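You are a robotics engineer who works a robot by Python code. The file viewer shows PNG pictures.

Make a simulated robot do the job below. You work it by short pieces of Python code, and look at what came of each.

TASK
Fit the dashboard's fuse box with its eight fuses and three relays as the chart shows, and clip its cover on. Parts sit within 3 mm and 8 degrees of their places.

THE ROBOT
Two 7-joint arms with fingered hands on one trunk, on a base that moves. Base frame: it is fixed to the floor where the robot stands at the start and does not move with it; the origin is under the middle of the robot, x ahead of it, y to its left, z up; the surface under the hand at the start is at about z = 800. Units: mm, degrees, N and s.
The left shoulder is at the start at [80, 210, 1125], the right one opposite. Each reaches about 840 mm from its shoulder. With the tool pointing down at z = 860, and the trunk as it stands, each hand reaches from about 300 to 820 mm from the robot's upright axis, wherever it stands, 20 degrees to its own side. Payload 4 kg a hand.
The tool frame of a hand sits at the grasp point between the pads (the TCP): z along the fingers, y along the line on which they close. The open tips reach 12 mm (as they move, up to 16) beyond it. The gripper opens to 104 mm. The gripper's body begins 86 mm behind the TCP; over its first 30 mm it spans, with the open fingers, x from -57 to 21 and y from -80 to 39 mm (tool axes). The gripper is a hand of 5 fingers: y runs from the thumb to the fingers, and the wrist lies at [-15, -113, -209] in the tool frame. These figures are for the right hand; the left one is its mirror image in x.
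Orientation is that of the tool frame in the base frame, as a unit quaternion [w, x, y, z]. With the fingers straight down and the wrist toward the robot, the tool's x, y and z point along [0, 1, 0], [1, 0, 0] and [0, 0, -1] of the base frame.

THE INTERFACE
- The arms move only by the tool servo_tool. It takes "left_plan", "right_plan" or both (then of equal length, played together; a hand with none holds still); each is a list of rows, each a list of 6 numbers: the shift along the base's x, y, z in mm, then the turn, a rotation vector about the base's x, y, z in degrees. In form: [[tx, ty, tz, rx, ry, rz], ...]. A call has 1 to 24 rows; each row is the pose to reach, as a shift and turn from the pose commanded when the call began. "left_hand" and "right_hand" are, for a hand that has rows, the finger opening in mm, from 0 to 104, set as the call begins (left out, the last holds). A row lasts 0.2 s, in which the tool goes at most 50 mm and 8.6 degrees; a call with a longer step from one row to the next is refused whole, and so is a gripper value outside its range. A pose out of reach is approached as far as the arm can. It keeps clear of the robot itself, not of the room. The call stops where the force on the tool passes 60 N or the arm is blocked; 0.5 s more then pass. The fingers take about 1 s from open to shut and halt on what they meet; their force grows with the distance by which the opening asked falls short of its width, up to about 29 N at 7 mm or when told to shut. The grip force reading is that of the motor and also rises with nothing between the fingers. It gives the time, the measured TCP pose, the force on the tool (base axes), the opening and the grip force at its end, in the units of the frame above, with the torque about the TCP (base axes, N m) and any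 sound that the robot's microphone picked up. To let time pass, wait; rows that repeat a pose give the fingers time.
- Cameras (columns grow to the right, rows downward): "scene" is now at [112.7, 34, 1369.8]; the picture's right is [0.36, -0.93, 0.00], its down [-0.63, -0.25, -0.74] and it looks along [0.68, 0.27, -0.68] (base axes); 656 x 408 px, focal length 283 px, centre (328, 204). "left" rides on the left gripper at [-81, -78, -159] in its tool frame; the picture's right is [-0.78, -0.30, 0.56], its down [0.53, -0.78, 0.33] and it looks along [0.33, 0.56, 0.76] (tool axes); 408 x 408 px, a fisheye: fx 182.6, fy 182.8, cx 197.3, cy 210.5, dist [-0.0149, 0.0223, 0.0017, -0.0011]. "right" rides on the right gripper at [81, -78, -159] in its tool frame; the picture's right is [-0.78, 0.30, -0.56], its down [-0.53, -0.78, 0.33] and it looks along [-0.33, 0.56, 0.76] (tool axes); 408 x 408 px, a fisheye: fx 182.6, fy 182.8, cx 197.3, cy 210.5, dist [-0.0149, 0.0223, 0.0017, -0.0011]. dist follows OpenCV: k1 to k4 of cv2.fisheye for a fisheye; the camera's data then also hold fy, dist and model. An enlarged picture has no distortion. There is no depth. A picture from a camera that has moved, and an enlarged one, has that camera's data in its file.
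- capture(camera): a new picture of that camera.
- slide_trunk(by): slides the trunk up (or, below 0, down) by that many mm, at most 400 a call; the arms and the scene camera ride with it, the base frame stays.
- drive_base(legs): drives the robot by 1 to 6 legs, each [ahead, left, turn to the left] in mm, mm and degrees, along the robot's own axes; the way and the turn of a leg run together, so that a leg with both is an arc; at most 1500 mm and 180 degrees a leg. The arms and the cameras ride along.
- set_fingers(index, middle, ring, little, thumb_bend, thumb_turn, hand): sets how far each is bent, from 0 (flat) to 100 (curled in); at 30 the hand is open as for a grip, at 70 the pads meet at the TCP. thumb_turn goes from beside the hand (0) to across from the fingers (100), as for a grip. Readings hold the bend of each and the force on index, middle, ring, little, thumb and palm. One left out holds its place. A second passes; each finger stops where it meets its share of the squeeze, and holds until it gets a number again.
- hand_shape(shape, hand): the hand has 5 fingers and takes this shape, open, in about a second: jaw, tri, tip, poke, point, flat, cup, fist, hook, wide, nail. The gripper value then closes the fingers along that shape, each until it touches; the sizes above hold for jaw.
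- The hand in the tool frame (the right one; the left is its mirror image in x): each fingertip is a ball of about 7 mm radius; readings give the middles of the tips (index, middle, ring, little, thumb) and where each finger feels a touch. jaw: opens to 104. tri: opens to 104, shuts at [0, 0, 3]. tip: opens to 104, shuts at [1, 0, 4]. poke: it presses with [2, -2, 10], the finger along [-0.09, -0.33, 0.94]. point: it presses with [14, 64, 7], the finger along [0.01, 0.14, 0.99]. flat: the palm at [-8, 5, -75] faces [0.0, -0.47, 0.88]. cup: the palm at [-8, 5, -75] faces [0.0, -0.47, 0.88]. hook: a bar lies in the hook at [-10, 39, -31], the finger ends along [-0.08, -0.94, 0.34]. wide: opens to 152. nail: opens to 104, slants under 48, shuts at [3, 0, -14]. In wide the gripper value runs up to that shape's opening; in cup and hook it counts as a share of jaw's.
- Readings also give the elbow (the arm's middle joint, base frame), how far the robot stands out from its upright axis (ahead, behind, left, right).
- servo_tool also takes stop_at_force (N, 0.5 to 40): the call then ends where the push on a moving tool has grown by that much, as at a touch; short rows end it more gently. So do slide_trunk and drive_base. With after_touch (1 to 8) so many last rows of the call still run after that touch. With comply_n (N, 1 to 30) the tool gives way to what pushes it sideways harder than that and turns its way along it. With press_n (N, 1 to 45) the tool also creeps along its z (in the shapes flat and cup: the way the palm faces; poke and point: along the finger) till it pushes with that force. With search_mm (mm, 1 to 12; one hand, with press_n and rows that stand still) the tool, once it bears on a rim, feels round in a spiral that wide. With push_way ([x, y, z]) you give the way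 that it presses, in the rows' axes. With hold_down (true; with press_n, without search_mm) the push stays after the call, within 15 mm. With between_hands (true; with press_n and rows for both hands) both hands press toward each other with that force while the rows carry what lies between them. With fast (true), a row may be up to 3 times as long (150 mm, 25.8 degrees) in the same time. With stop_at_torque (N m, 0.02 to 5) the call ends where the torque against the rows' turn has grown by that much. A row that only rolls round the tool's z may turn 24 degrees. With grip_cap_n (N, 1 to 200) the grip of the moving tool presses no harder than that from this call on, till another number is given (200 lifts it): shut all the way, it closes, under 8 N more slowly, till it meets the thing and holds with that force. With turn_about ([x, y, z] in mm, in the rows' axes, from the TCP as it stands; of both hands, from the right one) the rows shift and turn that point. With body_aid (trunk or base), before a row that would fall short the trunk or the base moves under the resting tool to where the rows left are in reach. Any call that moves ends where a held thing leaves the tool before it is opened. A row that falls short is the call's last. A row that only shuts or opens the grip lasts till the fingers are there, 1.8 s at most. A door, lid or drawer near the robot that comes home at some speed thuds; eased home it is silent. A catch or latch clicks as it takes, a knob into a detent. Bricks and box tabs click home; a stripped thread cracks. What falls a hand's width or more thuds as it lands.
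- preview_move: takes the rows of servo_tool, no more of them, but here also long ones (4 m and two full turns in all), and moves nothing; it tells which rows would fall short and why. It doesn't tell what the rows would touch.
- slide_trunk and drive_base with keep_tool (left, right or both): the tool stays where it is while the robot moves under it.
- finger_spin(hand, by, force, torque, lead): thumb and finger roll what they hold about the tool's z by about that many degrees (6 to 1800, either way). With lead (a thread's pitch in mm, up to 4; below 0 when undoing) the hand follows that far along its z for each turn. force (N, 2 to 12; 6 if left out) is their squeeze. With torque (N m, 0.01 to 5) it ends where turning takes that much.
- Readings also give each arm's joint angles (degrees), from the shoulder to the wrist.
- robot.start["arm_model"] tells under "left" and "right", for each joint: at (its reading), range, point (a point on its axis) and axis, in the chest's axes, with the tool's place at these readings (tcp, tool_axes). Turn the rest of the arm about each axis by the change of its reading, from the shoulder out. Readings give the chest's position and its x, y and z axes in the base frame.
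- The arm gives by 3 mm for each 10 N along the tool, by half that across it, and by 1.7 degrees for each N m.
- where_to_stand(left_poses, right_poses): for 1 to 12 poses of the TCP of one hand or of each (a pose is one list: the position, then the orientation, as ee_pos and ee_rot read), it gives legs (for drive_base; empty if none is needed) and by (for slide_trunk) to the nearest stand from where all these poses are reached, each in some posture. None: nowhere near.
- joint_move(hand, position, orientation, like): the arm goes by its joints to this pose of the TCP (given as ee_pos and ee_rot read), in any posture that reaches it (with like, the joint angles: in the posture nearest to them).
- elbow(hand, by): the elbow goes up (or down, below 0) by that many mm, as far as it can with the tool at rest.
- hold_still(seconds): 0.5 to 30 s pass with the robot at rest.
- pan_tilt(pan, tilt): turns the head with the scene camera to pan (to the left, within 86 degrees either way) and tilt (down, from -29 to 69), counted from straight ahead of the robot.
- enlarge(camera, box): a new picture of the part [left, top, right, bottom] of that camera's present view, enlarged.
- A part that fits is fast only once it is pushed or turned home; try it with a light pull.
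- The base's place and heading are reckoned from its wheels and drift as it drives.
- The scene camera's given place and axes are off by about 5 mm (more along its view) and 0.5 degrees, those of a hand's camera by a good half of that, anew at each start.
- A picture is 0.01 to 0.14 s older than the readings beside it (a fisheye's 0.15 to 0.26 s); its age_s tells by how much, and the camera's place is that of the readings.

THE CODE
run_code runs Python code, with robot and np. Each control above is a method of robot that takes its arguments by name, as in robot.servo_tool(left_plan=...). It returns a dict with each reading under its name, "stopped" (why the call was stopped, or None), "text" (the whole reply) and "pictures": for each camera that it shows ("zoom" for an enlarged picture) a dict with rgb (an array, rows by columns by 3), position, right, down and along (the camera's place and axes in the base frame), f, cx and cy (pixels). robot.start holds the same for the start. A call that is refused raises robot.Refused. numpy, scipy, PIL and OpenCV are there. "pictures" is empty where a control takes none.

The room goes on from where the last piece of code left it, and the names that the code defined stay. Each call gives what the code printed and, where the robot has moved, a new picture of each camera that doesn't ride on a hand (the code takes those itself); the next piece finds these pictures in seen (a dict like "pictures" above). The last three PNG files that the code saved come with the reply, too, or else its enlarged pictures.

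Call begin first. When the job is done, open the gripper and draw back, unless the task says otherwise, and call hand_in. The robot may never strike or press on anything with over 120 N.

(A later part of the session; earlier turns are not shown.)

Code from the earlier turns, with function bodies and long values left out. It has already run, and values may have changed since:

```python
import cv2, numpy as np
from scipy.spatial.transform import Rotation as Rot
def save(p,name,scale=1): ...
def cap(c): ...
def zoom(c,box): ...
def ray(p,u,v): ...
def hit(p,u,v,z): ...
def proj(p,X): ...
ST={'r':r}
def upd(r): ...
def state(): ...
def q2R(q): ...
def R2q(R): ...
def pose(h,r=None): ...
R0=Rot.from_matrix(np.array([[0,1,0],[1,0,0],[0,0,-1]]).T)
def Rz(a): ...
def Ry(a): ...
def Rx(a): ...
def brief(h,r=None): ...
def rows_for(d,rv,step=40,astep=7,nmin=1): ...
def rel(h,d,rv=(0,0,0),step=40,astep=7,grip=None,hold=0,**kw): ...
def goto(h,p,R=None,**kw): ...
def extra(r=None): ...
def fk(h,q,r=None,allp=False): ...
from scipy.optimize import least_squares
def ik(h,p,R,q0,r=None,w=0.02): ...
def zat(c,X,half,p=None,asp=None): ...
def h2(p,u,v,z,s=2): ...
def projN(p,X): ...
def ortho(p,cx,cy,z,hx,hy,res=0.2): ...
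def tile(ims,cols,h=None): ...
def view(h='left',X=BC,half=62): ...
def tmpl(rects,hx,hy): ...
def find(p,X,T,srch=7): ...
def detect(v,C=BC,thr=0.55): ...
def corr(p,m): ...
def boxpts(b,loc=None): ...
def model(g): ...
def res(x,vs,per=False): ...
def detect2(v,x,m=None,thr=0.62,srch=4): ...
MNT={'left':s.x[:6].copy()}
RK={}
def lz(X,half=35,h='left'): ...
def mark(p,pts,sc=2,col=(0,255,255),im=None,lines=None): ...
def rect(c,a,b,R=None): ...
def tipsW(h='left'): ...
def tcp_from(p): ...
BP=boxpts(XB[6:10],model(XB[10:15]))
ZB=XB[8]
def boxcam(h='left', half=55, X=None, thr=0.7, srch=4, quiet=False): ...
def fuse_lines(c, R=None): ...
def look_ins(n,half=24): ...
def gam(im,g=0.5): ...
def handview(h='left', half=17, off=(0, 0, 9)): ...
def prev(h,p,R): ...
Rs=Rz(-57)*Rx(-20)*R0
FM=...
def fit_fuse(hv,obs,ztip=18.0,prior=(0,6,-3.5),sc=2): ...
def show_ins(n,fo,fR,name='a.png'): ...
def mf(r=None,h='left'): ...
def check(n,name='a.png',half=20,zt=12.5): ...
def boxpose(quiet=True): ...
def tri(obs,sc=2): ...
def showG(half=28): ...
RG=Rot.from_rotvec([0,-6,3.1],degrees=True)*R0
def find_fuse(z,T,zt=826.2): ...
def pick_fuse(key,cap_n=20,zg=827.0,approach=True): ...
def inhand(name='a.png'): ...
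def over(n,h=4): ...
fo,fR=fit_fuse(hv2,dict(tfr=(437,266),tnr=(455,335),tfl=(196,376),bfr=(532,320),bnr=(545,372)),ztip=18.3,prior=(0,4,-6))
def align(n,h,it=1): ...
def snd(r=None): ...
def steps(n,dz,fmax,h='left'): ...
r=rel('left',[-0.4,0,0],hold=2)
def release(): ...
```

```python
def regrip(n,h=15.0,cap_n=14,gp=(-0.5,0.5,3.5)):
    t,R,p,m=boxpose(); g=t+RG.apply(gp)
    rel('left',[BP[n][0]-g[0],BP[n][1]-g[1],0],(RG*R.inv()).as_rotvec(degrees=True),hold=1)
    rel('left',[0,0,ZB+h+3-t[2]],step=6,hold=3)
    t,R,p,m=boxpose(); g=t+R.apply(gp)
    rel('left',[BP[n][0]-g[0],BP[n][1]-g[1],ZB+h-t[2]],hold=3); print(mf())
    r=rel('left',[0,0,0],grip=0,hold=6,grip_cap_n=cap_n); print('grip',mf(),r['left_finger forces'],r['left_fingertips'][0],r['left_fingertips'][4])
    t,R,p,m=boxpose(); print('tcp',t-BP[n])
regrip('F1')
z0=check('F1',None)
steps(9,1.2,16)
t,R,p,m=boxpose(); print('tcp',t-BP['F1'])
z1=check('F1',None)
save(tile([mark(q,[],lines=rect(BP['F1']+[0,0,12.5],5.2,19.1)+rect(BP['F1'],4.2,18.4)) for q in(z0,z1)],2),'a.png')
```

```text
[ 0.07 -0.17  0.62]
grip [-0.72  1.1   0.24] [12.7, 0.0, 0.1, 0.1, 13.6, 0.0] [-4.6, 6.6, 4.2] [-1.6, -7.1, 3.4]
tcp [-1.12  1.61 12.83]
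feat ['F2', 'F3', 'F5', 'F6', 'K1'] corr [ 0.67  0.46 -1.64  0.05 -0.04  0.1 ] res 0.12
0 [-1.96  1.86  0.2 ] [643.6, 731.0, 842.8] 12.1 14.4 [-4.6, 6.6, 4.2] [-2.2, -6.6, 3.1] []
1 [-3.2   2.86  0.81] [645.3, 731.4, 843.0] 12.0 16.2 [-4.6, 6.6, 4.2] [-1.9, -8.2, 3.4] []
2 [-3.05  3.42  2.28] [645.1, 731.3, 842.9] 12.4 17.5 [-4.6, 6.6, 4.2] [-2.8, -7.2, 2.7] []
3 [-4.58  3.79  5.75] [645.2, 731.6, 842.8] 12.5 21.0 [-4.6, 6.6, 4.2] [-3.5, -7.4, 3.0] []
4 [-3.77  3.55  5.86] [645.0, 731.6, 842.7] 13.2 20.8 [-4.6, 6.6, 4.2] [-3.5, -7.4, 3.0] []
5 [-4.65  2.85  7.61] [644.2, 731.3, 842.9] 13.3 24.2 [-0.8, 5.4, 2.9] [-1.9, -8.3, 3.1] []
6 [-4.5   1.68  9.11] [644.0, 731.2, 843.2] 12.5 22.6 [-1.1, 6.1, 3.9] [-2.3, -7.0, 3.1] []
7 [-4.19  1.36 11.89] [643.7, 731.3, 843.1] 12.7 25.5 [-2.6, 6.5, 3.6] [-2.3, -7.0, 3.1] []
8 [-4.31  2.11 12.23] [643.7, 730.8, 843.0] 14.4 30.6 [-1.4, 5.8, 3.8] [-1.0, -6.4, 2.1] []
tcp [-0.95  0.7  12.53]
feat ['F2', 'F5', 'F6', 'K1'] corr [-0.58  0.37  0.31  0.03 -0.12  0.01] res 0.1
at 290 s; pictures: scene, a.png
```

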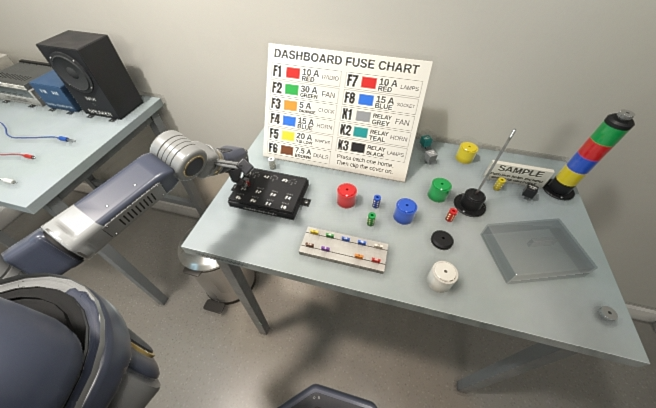

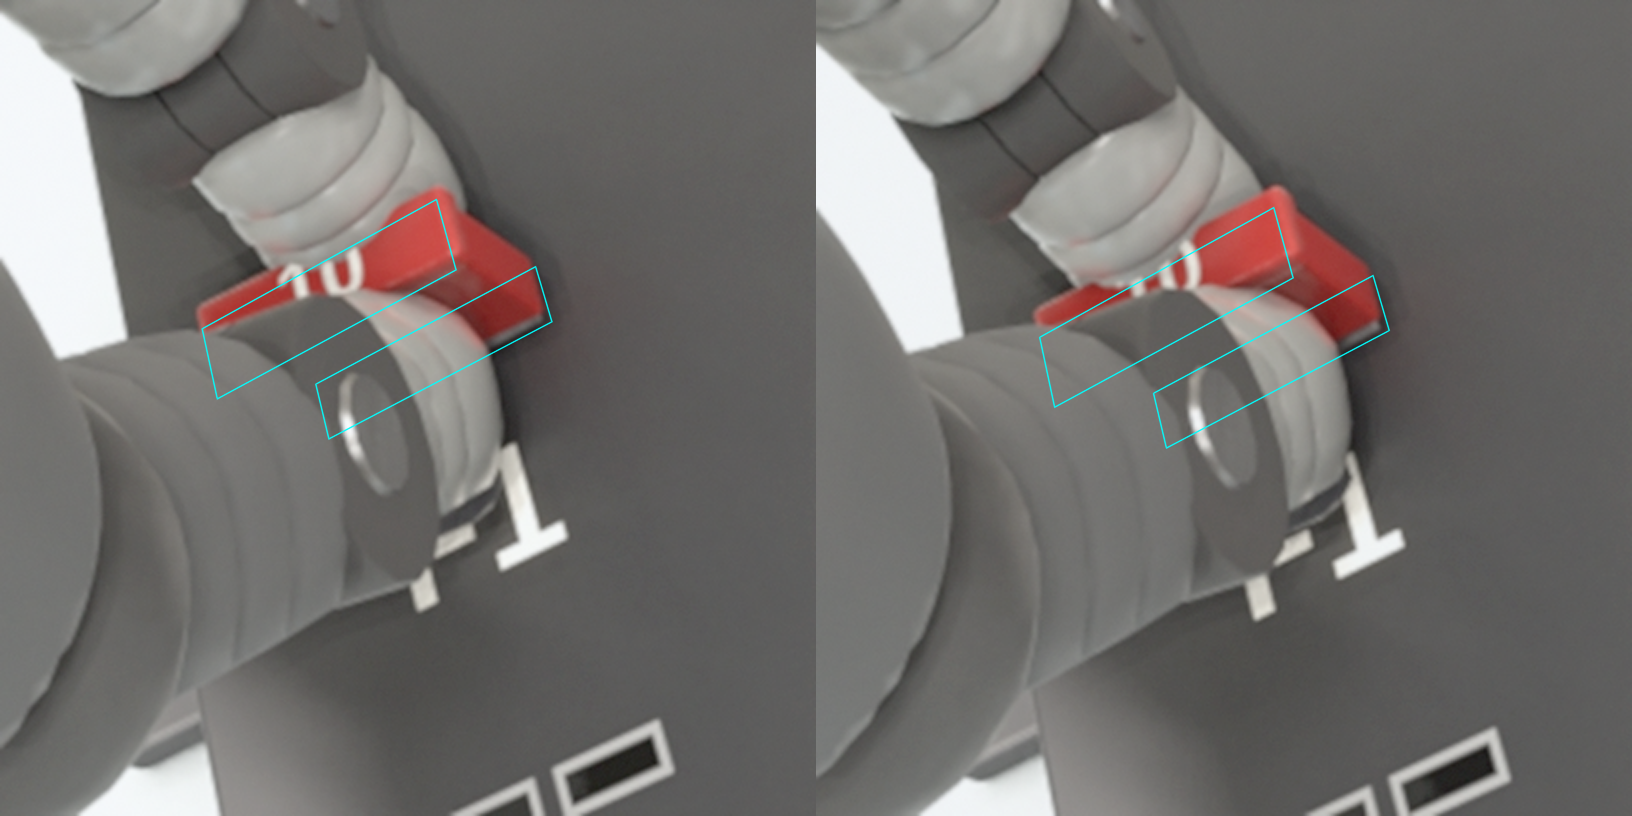

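```python
release()
z0=check('F1',None)
RV=Ry(-4)*R0
r=rel('left',[0,0,4],(RV*pose('left')[1].inv()).as_rotvec(degrees=True),grip=0,hold=10,grip_cap_n=8); print(r['left_fingertips'],r['left_finger forces'],r['left_gripper_width'])
state(); hv=handview(half=17,off=(0,0,6)); hv['rgb']=gam(hv['rgb'],0.6)
ft=ST['r']['left_fingertips']
save(tile([mark(z0,[],lines=rect(BP['F1']+[0,0,12.5],5.2,19.1)+rect(BP['F1'],4.2,18.4)),mark(hv,[ft[0],ft[4]])],2),'a.png')
```

```text
unload [-3.86  0.95 10.69] []
unload [-3.12  0.75  4.38] []
unload [-0.6  -1.12  2.6 ] []
unload [-1.45 -1.46  1.95] []
[ 0.19 -0.53  3.22] []
feat ['F2', 'F3', 'F5', 'F6', 'K1'] corr [ 0.22  0.96  0.35  0.   -0.08  0.01] res 0.09
[[-2.1, 3.7, 3.8], [9.1, -3.1, -53.0], [25.1, -5.8, -60.5], [36.9, -7.7, -66.4], [1.1, -4.9, 2.6]] [0.0, 0.0, 0.0, 0.1, 0.1, 0.0] 0.0
at 301 s; pictures: scene, a.png
```

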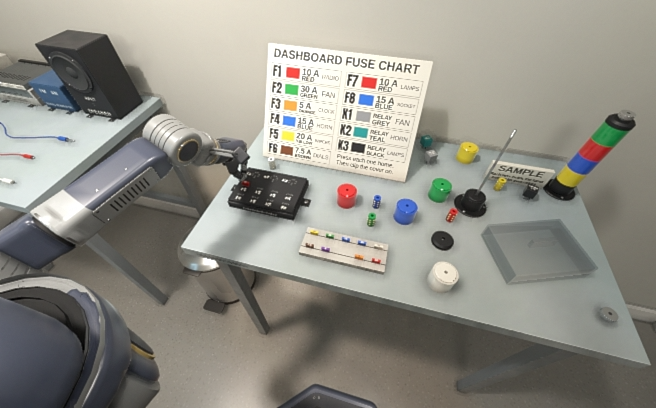

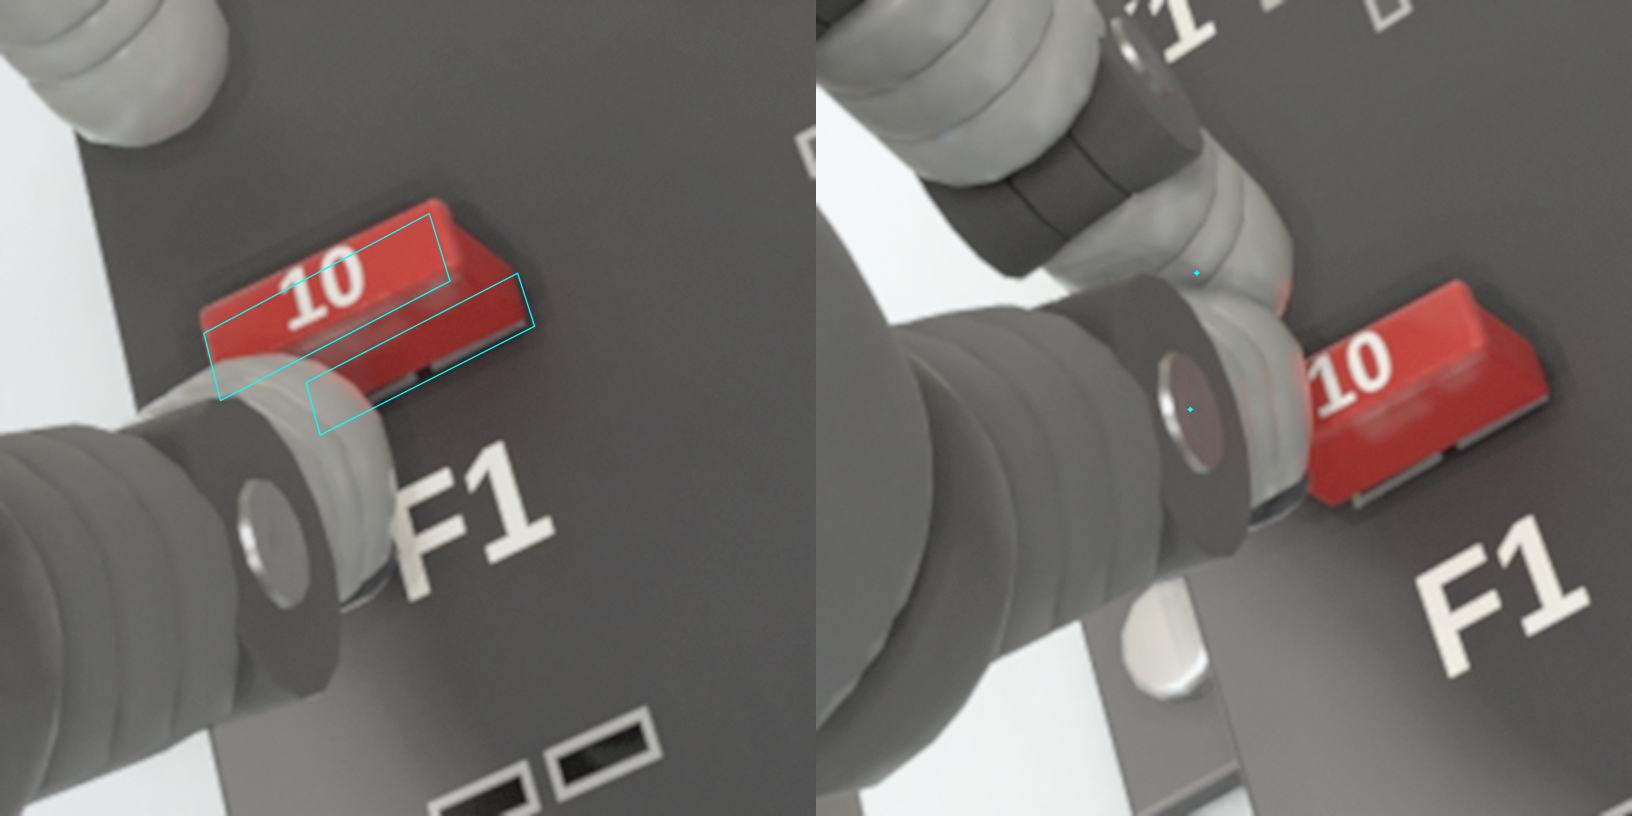

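```python
def vover(n,h,off=(0,0),vp=None):
    ft=ST['r']['left_fingertips']; vp=(np.array(ft[0])+np.array(ft[4]))/2 if vp is None else vp
    t,R,p,m=boxpose(); g=t+R.apply(vp)
    d=BP[n]+[off[0],off[1],h]-g; print('d',d)
    rel('left',d,step=5,hold=3)
VP=np.array([-0.5,-0.4,3.3])
vover('F1',23,(0.7,0),VP); vover('F1',21,(0.7,0),VP)
steps(4,1.2,5)
z0=check('F1',None); t,R,p,m=boxpose(); print(t+R.apply(VP)-BP['F1'])
save(mark(z0,[],lines=rect(BP['F1']+[0,0,12.5],5.2,19.1)+rect(BP['F1'],4.2,18.4)),'a.png')
```

```text
d [ 0.7  -1.25 -7.17]
d [ 0.63  0.58 -1.62]
0 [-0.43  0.6   2.67] [645.4, 729.4, 855.3] 0.1 0.0 [-2.1, 3.7, 3.8] [1.1, -4.9, 2.6] []
1 [-0.7  -0.17  3.13] [645.7, 729.8, 855.1] 0.0 0.0 [-2.1, 3.7, 3.8] [1.1, -4.9, 2.6] []
2 [-1.07  0.14  5.1 ] [645.6, 728.3, 854.7] 0.0 0.0 [-2.1, 3.7, 3.8] [1.9, -4.3, 2.6] []
feat ['F2', 'F3', 'F5', 'F6', 'K1'] corr [ 0.28  0.95 -1.3   0.01 -0.06  0.04] res 0.07
[ 1.14 -0.48 20.47]
at 307 s; pictures: scene, a.png
```

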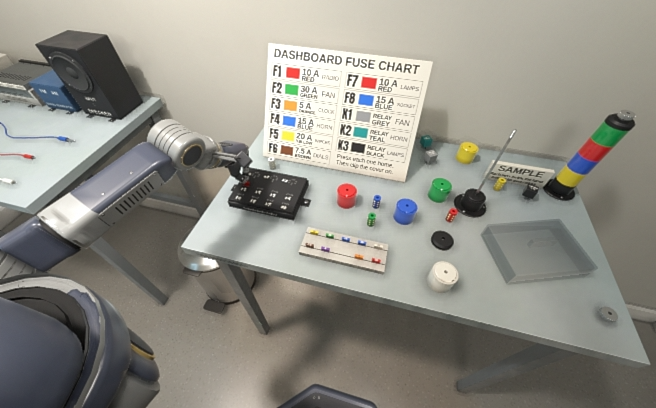

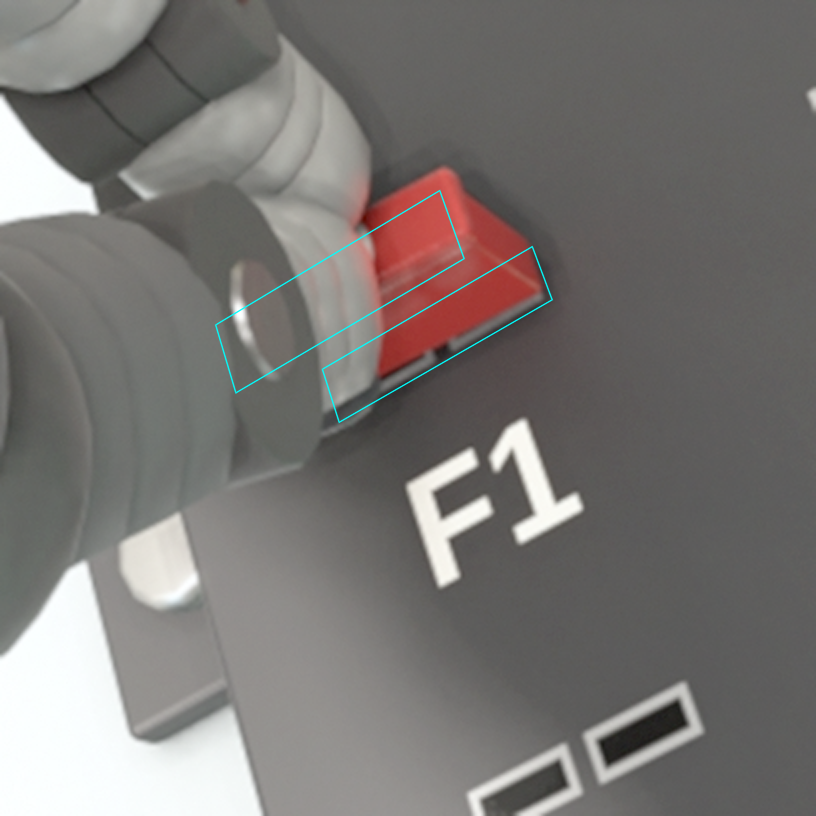

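```python
r=rel('left',[-1.3,0,0],hold=3); print(mf(),snd())
steps(5,1.2,12)
z0=check('F1',None); t,R,p,m=boxpose(); print(t+R.apply(VP)-BP['F1'])
save(mark(z0,[],lines=rect(BP['F1']+[0,0,12.5],5.2,19.1)+rect(BP['F1'],4.2,18.4)),'a.png')
```

```text
[-0.5  -0.41  4.71] []
0 [-0.81  0.37  6.14] [643.4, 729.6, 853.5] 0.0 0.0 [-2.1, 3.7, 3.8] [1.9, -4.3, 2.6] []
1 [-0.9   0.08  7.54] [644.8, 730.2, 852.8] 0.0 0.0 [-2.1, 3.7, 3.8] [1.9, -4.3, 2.6] []
2 [-0.63  0.76  8.18] [644.2, 729.6, 852.4] 0.0 13.8 [-2.1, 3.7, 3.8] [1.9, -4.3, 2.6] ['heard: snap']
3 [-1.18  1.36  9.12] [644.4, 731.7, 851.6] 0.0 14.3 [-2.1, 3.7, 3.8] [1.9, -4.3, 2.6] []
4 [-1.39  1.09 10.03] [644.6, 730.4, 851.8] 0.1 15.2 [-2.1, 3.7, 3.8] [1.9, -4.3, 2.6] []
feat ['F2', 'F3', 'F5', 'F6', 'K1'] corr [ 0.84  0.13 -1.04  0.08 -0.03  0.07] res 0.1
[-0.14  0.76 17.73]
at 313 s; pictures: scene, a.png
```

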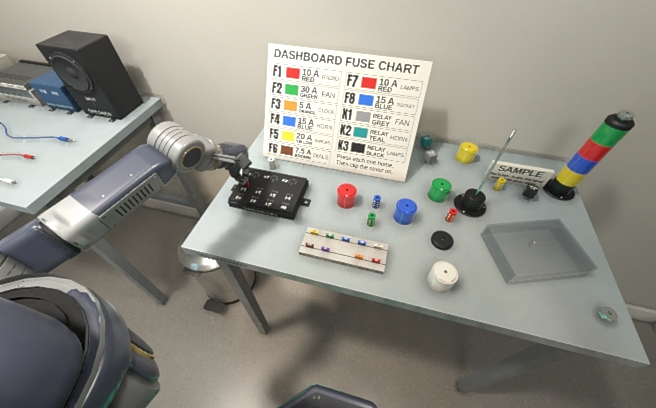

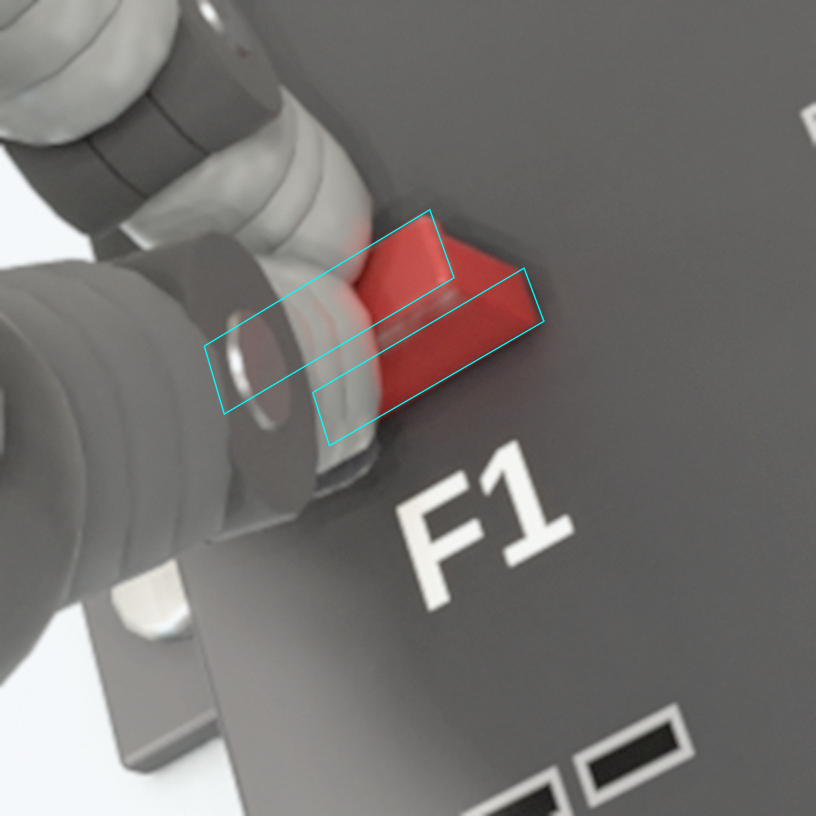

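```python
r=rel('left',[0,0,25],step=5); print(snd())
RG=Rot.from_rotvec([0,-4.5,3.5],degrees=True)*R0
GP=np.array([-0.5,0.3,4.5])
def tcp_avg():
    r=state(); t,R=tcp_from(cap('left')); return (t+np.array(r['left_ee_pos']))/2
def pick_fuse(key,cap_n=11,zg=828.3):
    T=RK[key]
    p0=pose('left')[0]
    if p0[2]<870: rel('left',[0,0,878-p0[2]])
    goto('left',[T[0]-1,T[1],880],RG,grip=22)
    goto('left',[T[0]-1,T[1],848],RG,hold=2)
    state(); p=cap('left'); z=corr(zat('left',T+[0,0,3],35,p),MNT['left']); t,R=tcp_from(p)
    F=find_fuse(z,T); g=t+R.apply(GP); d=np.array([F[0]-g[0],F[1]-g[1],zg-t[2]]); print('fuse',F,'d',d)
    assert np.linalg.norm(F[:2]-T[:2])<4.5 and np.linalg.norm(d[:2])<9
    rel('left',[d[0],d[1],d[2]+6],(RG*R.inv()).as_rotvec(degrees=True),step=8,hold=4)
    r=state(); p=cap('left'); z=corr(zat('left',T+[0,0,3],35,p),MNT['left']); t,R=tcp_from(p)
    F=find_fuse(z,T); g=t+R.apply(GP); d=np.array([F[0]-g[0],F[1]-g[1],zg-(t[2]+r['left_ee_pos'][2])/2]); print('fuse',F,'d',d)
    assert np.linalg.norm(d[:2])<3.5
    r=rel('left',d,step=2,hold=5); zz=tcp_avg()[2]; print('down',mf(),zz)
    if abs(zz-zg)>0.7 or mf()[2]>0.8:
        r=rel('left',[0,0,max(zg-zz,1.5) if mf()[2]>0.8 else zg-zz],hold=4); zz=tcp_avg()[2]; print('adj',mf(),zz)
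    r=rel('left',[0,0,0],grip=0,hold=6,grip_cap_n=cap_n); print('grip',r['left_gripper_width'],r['left_finger forces'],r['left_fingertips'][0],r['left_fingertips'][4],mf())
    zz=tcp_avg()[2]; print('tcp z',zz)
    r=rel('left',[0,0,12],step=3); r=rel('left',[0,0,35],step=20,hold=1); print('lift',r['left_gripper_width'],r['left_finger forces'],r['left_fingertips'][0],r['left_fingertips'][4])
    return zz-807.7
def inhand(name='a.png'):
    goto('left',[500,650,885],RG,hold=1); state(); hv=handview(); hv['rgb']=gam(hv['rgb'],0.75)
    save(mark(hv,[]),name); return hv
zt=pick_fuse('g'); hv=inhand()
```

```text
[]
fuse [556.45 480.6  826.2 ] d [  1.46   2.83 -18.45]
fuse [554.15 480.8  826.2 ] d [-1.   -0.93 -4.72]
down [-0.07 -0.15  0.04] 829.2969202384647
adj [ 0.02 -0.01  0.13] 827.3283260598886
grip 0.0 [11.3, 0.1, 0.0, 0.0, 11.9, 0.0] [-2.1, 6.0, 3.2] [1.5, -8.1, 2.3] [-0.47  0.52  0.09]
tcp z 829.3405570638448
lift 0.0 [11.4, 0.1, 0.1, 0.0, 11.7, 0.0] [-5.0, 5.2, 5.4] [-2.2, -7.3, 2.6]
at 331 s; pictures: scene, a.png
```

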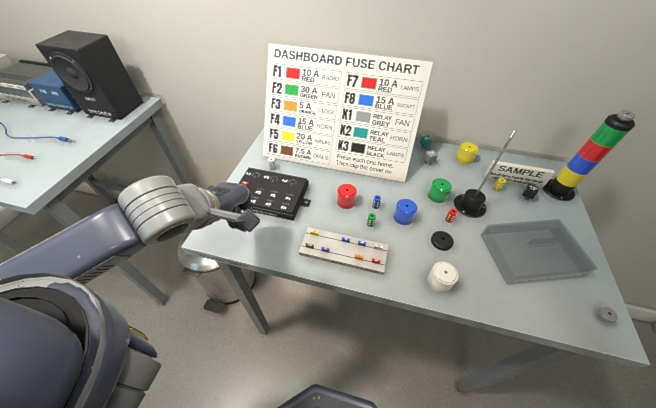

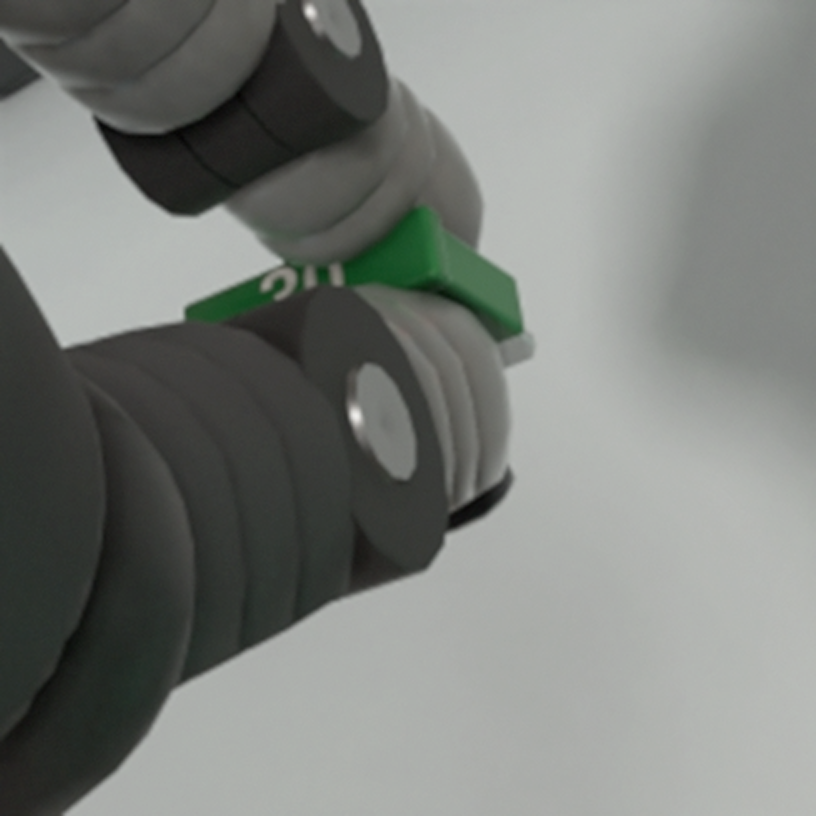

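```python
print(ST['r']['left_fingertips'])
r=rel('left',[0,0,0],grip=0,hold=5,grip_cap_n=9); r=upd(robot.hold_still(seconds=2)); print(r['left_finger forces'],r['left_fingertips'])
hv=handview(); hv['rgb']=gam(hv['rgb'],0.75)
r=goto('left',[560,640,1050],Rs,hold=1); state()
zs=zat('scene',pose('left')[0]+[0,0,-5],34); 
t,R=tcp_from(cap('left'))
L=[(t+R.apply([0,0,-20]),t+R.apply([0,0,30])),(t+R.apply([0,-20,0]),t+R.apply([0,20,0])),(t+R.apply([-20,0,0]),t+R.apply([20,0,0]))]
c=projN(zs,t+R.apply([0,0,8])).astype(int); 
im=mark(zs,[],sc=4,lines=L)
sl=np.s_[c[1]*4-408:c[1]*4+408,c[0]*4-408:c[0]*4+408]
hv2=handview(); hv2['rgb']=gam(hv2['rgb'],0.75)
save(tile([mark(hv,[]),mark(hv2,[])],2),'a.png'); save(im[sl],'b.png')
```

```text
[[-5.0, 5.2, 5.4], [8.8, -2.0, -59.3], [24.5, -3.5, -65.6], [37.1, -6.4, -71.4], [-2.2, -7.3, 2.6]]
[9.6, 0.0, 0.0, 0.0, 9.7, 0.0] [[-1.6, 5.8, 5.9], [8.8, -2.0, -59.3], [24.5, -3.5, -65.6], [37.1, -6.4, -71.4], [-0.3, -8.2, 3.7]]
at 338 s; pictures: scene, a.png, b.png
```

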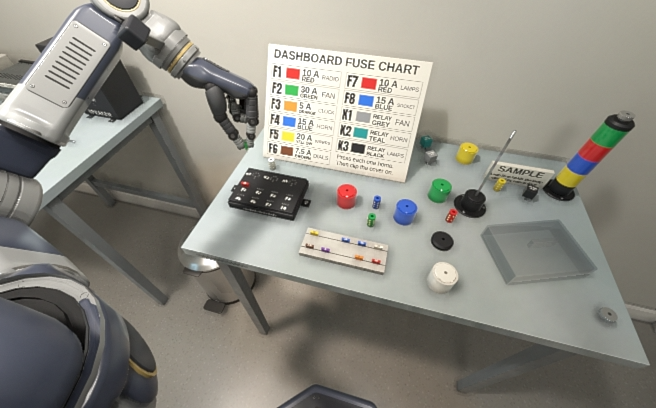

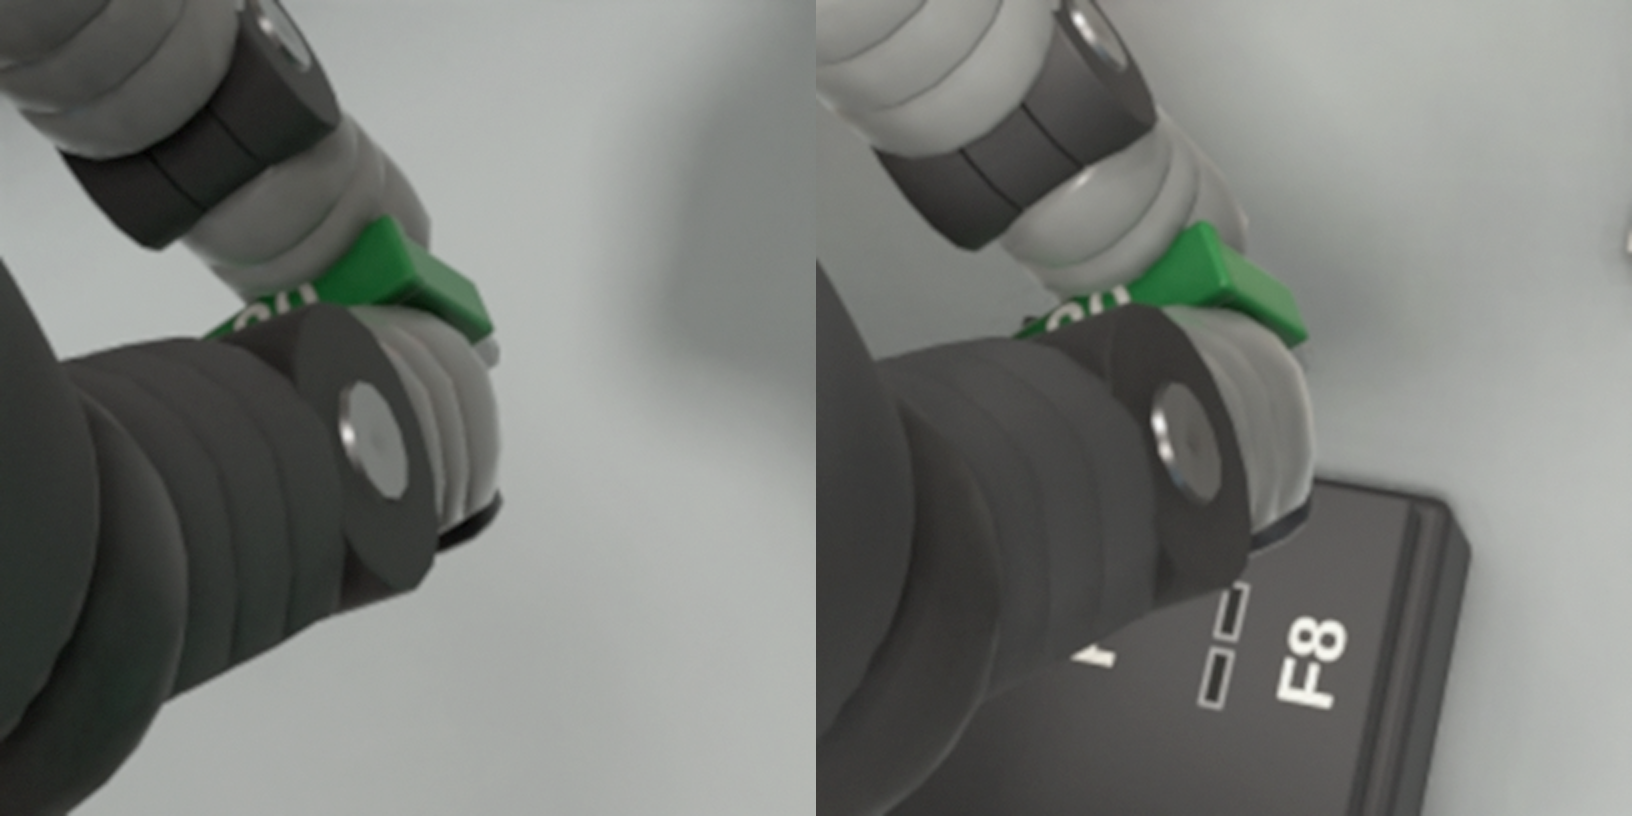

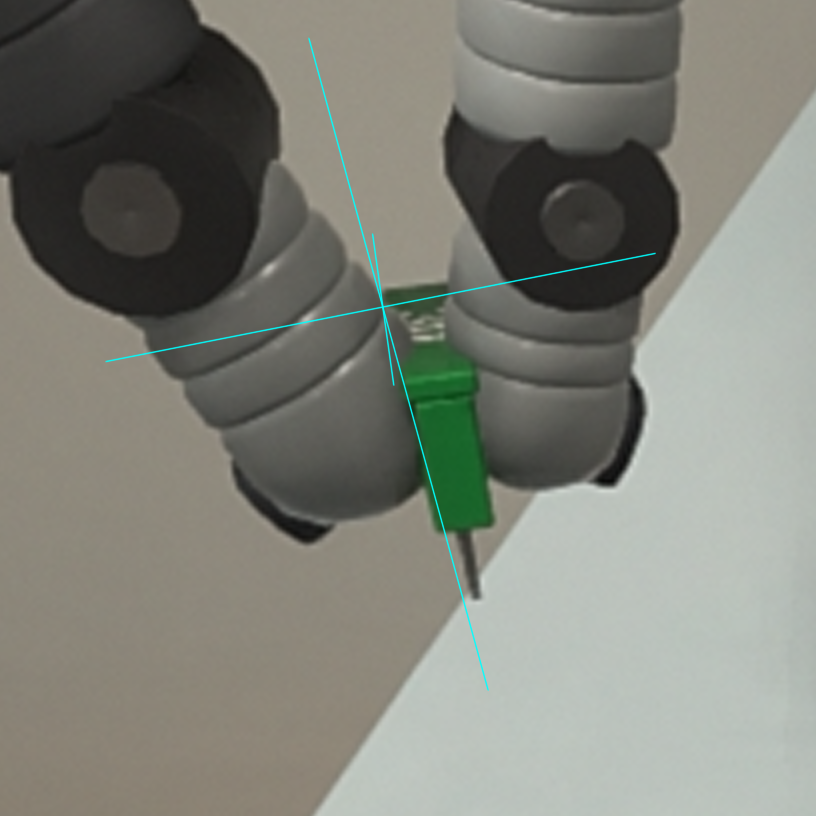

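```python
zs_t=dict(zs); zs_t['position']=R.inv().apply(zs['position']-t)
for k in('right','down','along'): zs_t[k]=R.inv().apply(zs[k])
off=np.array([c[0]*4-408,c[1]*4-408])
def fit2(hv,obs,sv,sobs,ztip):
    def T_(x): return x[:3], R0.inv()*Rot.from_rotvec(x[3:6],degrees=True)
    def f(x):
        o,R=T_(x)
        a=[((projN(hv,o+R.apply(FM[k]))+.5)*2-.5-np.array(uv))/3 for k,uv in obs.items()]
        b=[((projN(sv,o+R.apply(FM[k]))+.5)*4-.5-off-np.array(uv)+x[6:8])/3 for k,uv in sobs.items()]
        return np.r_[np.concatenate(a+b),(x[2]-ztip)/.3]
    s=least_squares(f,np.r_[0,0,ztip,0,0,0,0,0]); print(s.x,f(s.x)); return T_(s.x)
fo,fR=fit2(hv2,dict(tfr=(389,221),tnr=(412,287),bfr=(477,291),bnr=(493,337)),zs_t,dict(tfr=(476,369),tnr=(407,377),tfl=(450,284),tnl=(382,291),bfr=(493,524),bnr=(437,532),tip=(476,598)),17.8)
Rt=fR.inv(); print((Rt*R0.inv()).as_rotvec(degrees=True))
r=goto('left',[600,690,930],R0)
r=goto('left',BP['F2']+[6,0,30]-Rt.apply(fo),Rt)
r=goto('left',BP['F2']+[7,0,6]-Rt.apply(fo),Rt,hold=3)
e,er=show_ins('F2',fo,fR)
```

```text
[ 2.56 -1.32 17.82  3.38  5.65  2.27 41.96 40.31] [-0.76 -0.39 -0.01 -0.09  0.06 -0.34  0.7   0.8   0.36 -0.1  -1.21  0.02
  0.67  0.03 -0.52  0.32  0.4   1.1   0.87  0.45 -0.56 -1.82  0.06]
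[-3.38 -5.65 -2.27]
feat ['F3', 'F4', 'F5', 'F6', 'F7', 'K2', 'K3'] corr [-0.25  0.07 -0.24  0.16 -0.1  -0.06] res 0.1
tcp(box frame) - slot [ 6.95 -2.97 21.83] rot [-3.63 -5.7  -2.26]
blade tips - slot [ 7.49 -1.53  3.84] fuse rot [-0.25 -0.05 -0.  ]
at 343 s; pictures: scene, a.png
```

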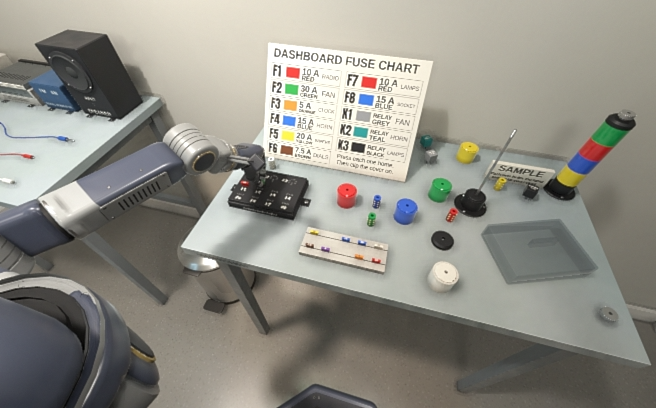

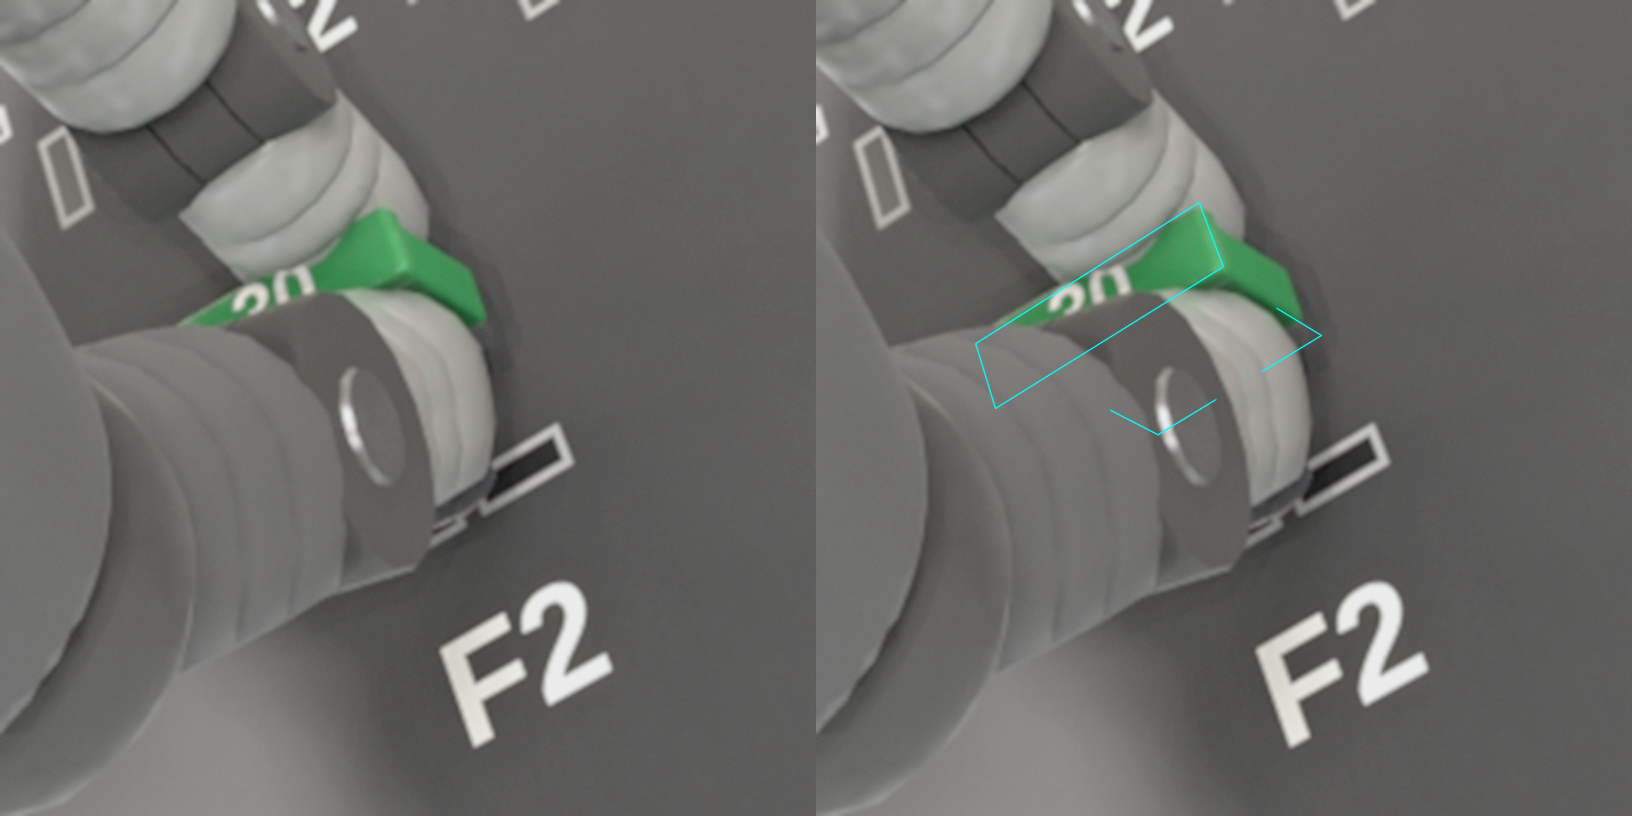

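```python
r=rel('left',[-2,1.5,-1],hold=3)
steps(7,0.8,0.9)
e,er=show_ins('F2',fo,fR)
hv=handview(); hv['rgb']=gam(hv['rgb'],0.6); save(mark(hv,[]),'b.png')
```

```text
0 [-0.14 -0.02  0.06] [649.9, 689.0, 851.5] 9.6 9.5 [-0.8, 6.1, 3.8] [-0.3, -8.2, 3.7] []
1 [-0.01  0.11 -0.27] [650.9, 688.2, 850.7] 9.5 9.7 [-0.8, 6.1, 3.8] [-0.3, -8.2, 3.7] []
2 [ 0.13 -0.11 -0.06] [651.0, 688.7, 849.9] 9.6 9.6 [-0.8, 6.1, 3.8] [-0.3, -8.2, 3.7] []
3 [ 0.15  0.15 -0.15] [651.0, 688.7, 849.9] 9.6 9.6 [-0.8, 6.1, 3.8] [-0.3, -8.2, 3.7] []
4 [-0.25 -0.18  0.27] [651.2, 688.9, 848.1] 9.6 9.7 [-0.8, 6.1, 3.8] [-0.3, -8.2, 3.7] []
5 [ 0.04 -0.06  1.11] [651.1, 688.1, 847.0] 10.2 9.8 [-0.8, 6.1, 3.8] [-0.3, -8.2, 3.7] []
feat ['F3', 'F4', 'F5', 'F6', 'F7', 'K2'] corr [ 1.09  0.09 -0.46  0.11  0.   -0.01] res 0.1
tcp(box frame) - slot [ 6.49 -0.67 16.44] rot [-3.61 -5.79 -2.29]
blade tips - slot [ 7.06  0.78 -1.55] fuse rot [-0.23 -0.14 -0.02]
at 351 s; pictures: scene, a.png, b.png
```

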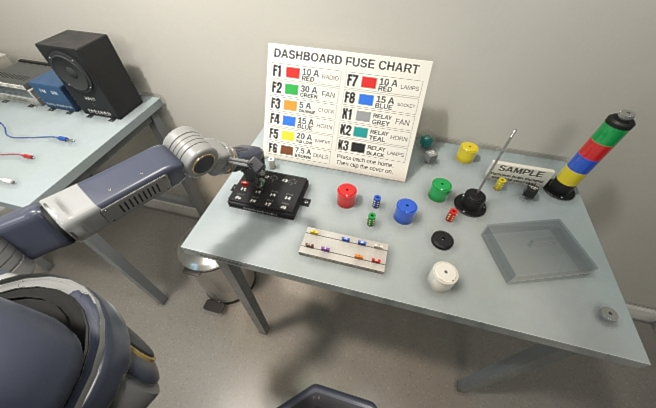

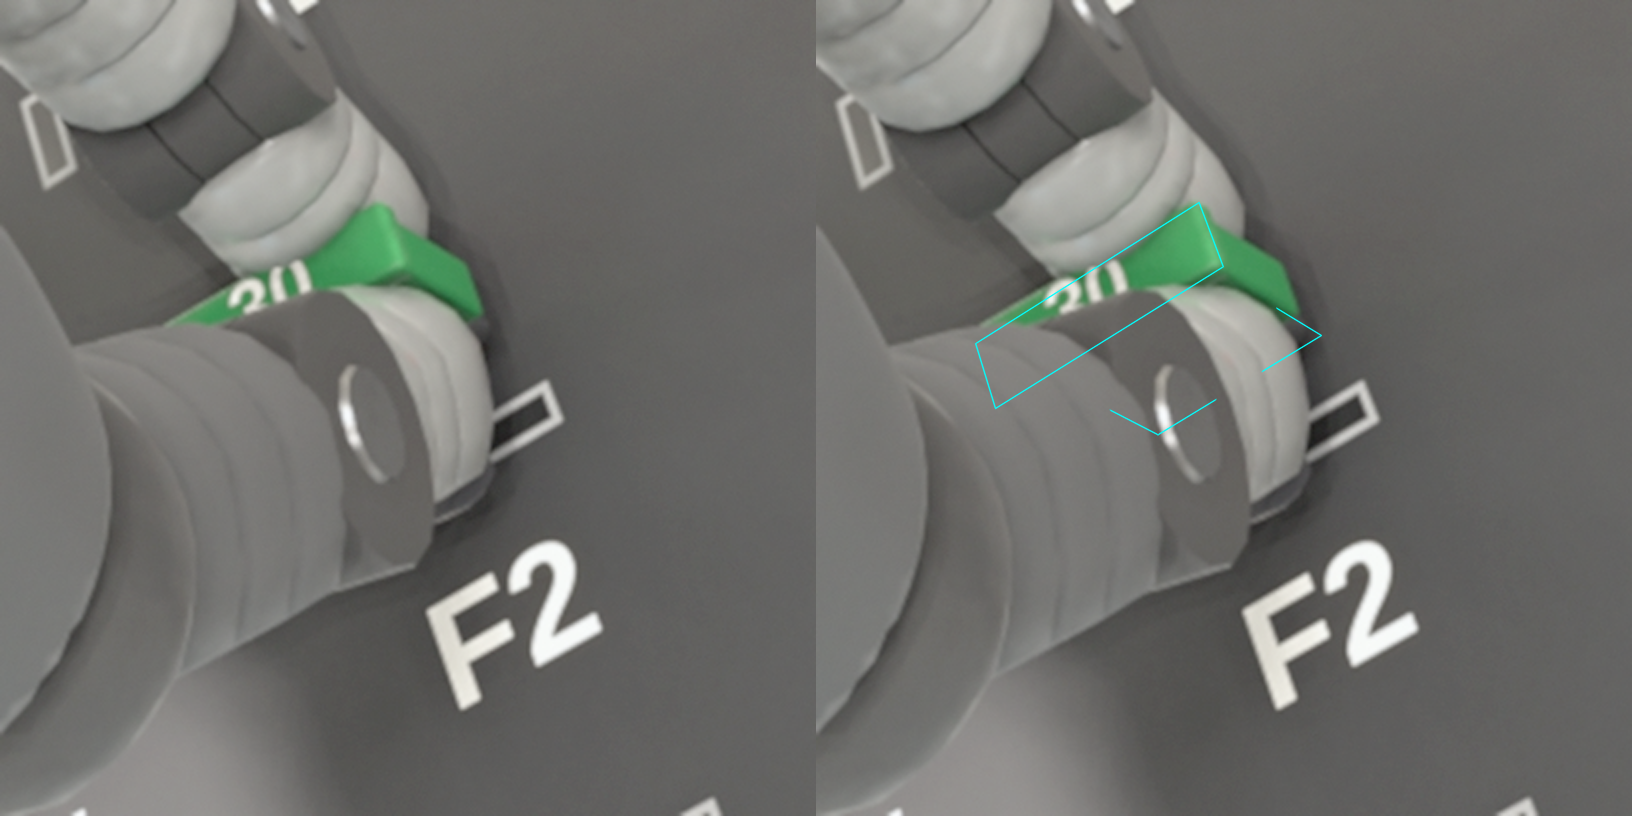

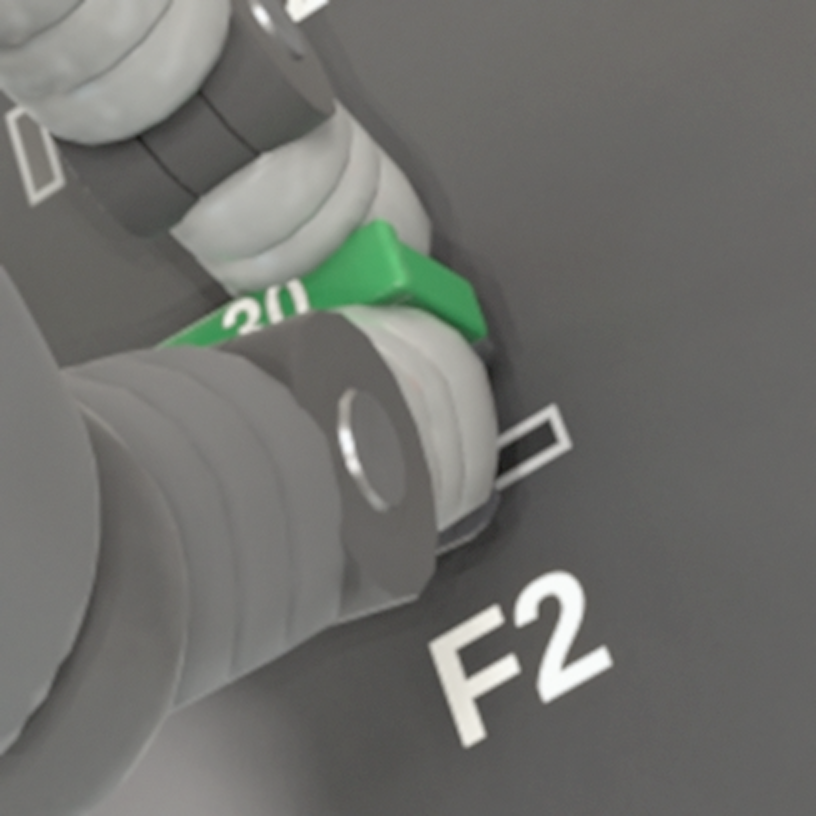

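```python
fo,fR=fit_fuse(hv,dict(tfr=(385,219),tnr=(408,286),bfr=(472,286),bnr=(488,332)),ztip=16.5,prior=(3,5.6,2))
r=rel('left',[0,0,3],hold=1)
e,er=align('F2',1.8); 
if np.abs(e[:2]).max()>0.35: e,er=align('F2',1.5)
rel('left',[-e[0],-e[1],0],hold=2)
steps(6,1.2,3.5)
e,er=show_ins('F2',fo,fR)
```

```text
fuse in tool [ 2.33 -1.01 16.52  3.85  3.9   1.2 ] res [-0.56 -0.51  0.27  0.11 -0.2  -0.58  0.46  0.97]
feat ['F3', 'F4', 'F5', 'F6', 'F7', 'K2'] corr [-0.67  1.1  -0.69  0.02 -0.11  0.02] res 0.1
tcp(box frame) - slot [-0.49 -1.34 19.15] rot [-3.67 -3.8  -1.12]
blade tips - slot [-0.36 -0.06  2.49] fuse rot [0.17 0.1  0.09]
feat ['F3', 'F4', 'F5', 'F6', 'F7', 'K2'] corr [ 1.12  0.49 -0.77  0.04  0.    0.  ] res 0.11
tcp(box frame) - slot [-0.59 -1.67 18.51] rot [-3.72 -3.76 -1.13]
blade tips - slot [-0.47 -0.41  1.84] fuse rot [0.12 0.14 0.08]
0 [-0.55  0.27  1.22] [646.2, 689.2, 848.4] 9.4 10.1 [-0.8, 6.1, 3.8] [-0.3, -8.2, 3.7] []
1 [-1.38 -0.03  2.05] [644.7, 689.1, 846.4] 9.1 10.6 [-0.7, 4.4, 4.3] [-0.3, -8.2, 3.7] []
2 [-1.72  0.38  2.55] [645.1, 688.9, 845.9] 9.0 11.0 [-0.7, 4.4, 4.3] [-0.3, -8.2, 3.7] []
3 [-1.43 -0.15  4.61] [646.5, 689.8, 846.3] 9.5 11.3 [-0.7, 4.4, 4.3] [-0.3, -8.2, 3.7] []
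feat ['F3', 'F4', 'F5', 'F6', 'F7', 'K2'] corr [-0.2   0.26 -1.31  0.01 -0.12 -0.06] res 0.12
tcp(box frame) - slot [ 0.88 -0.31 15.49] rot [-3.78 -3.93 -1.19]
blade tips - slot [ 1.05  0.94 -1.17] fuse rot [ 0.07 -0.03  0.02]
at 361 s; pictures: scene, a.png
```

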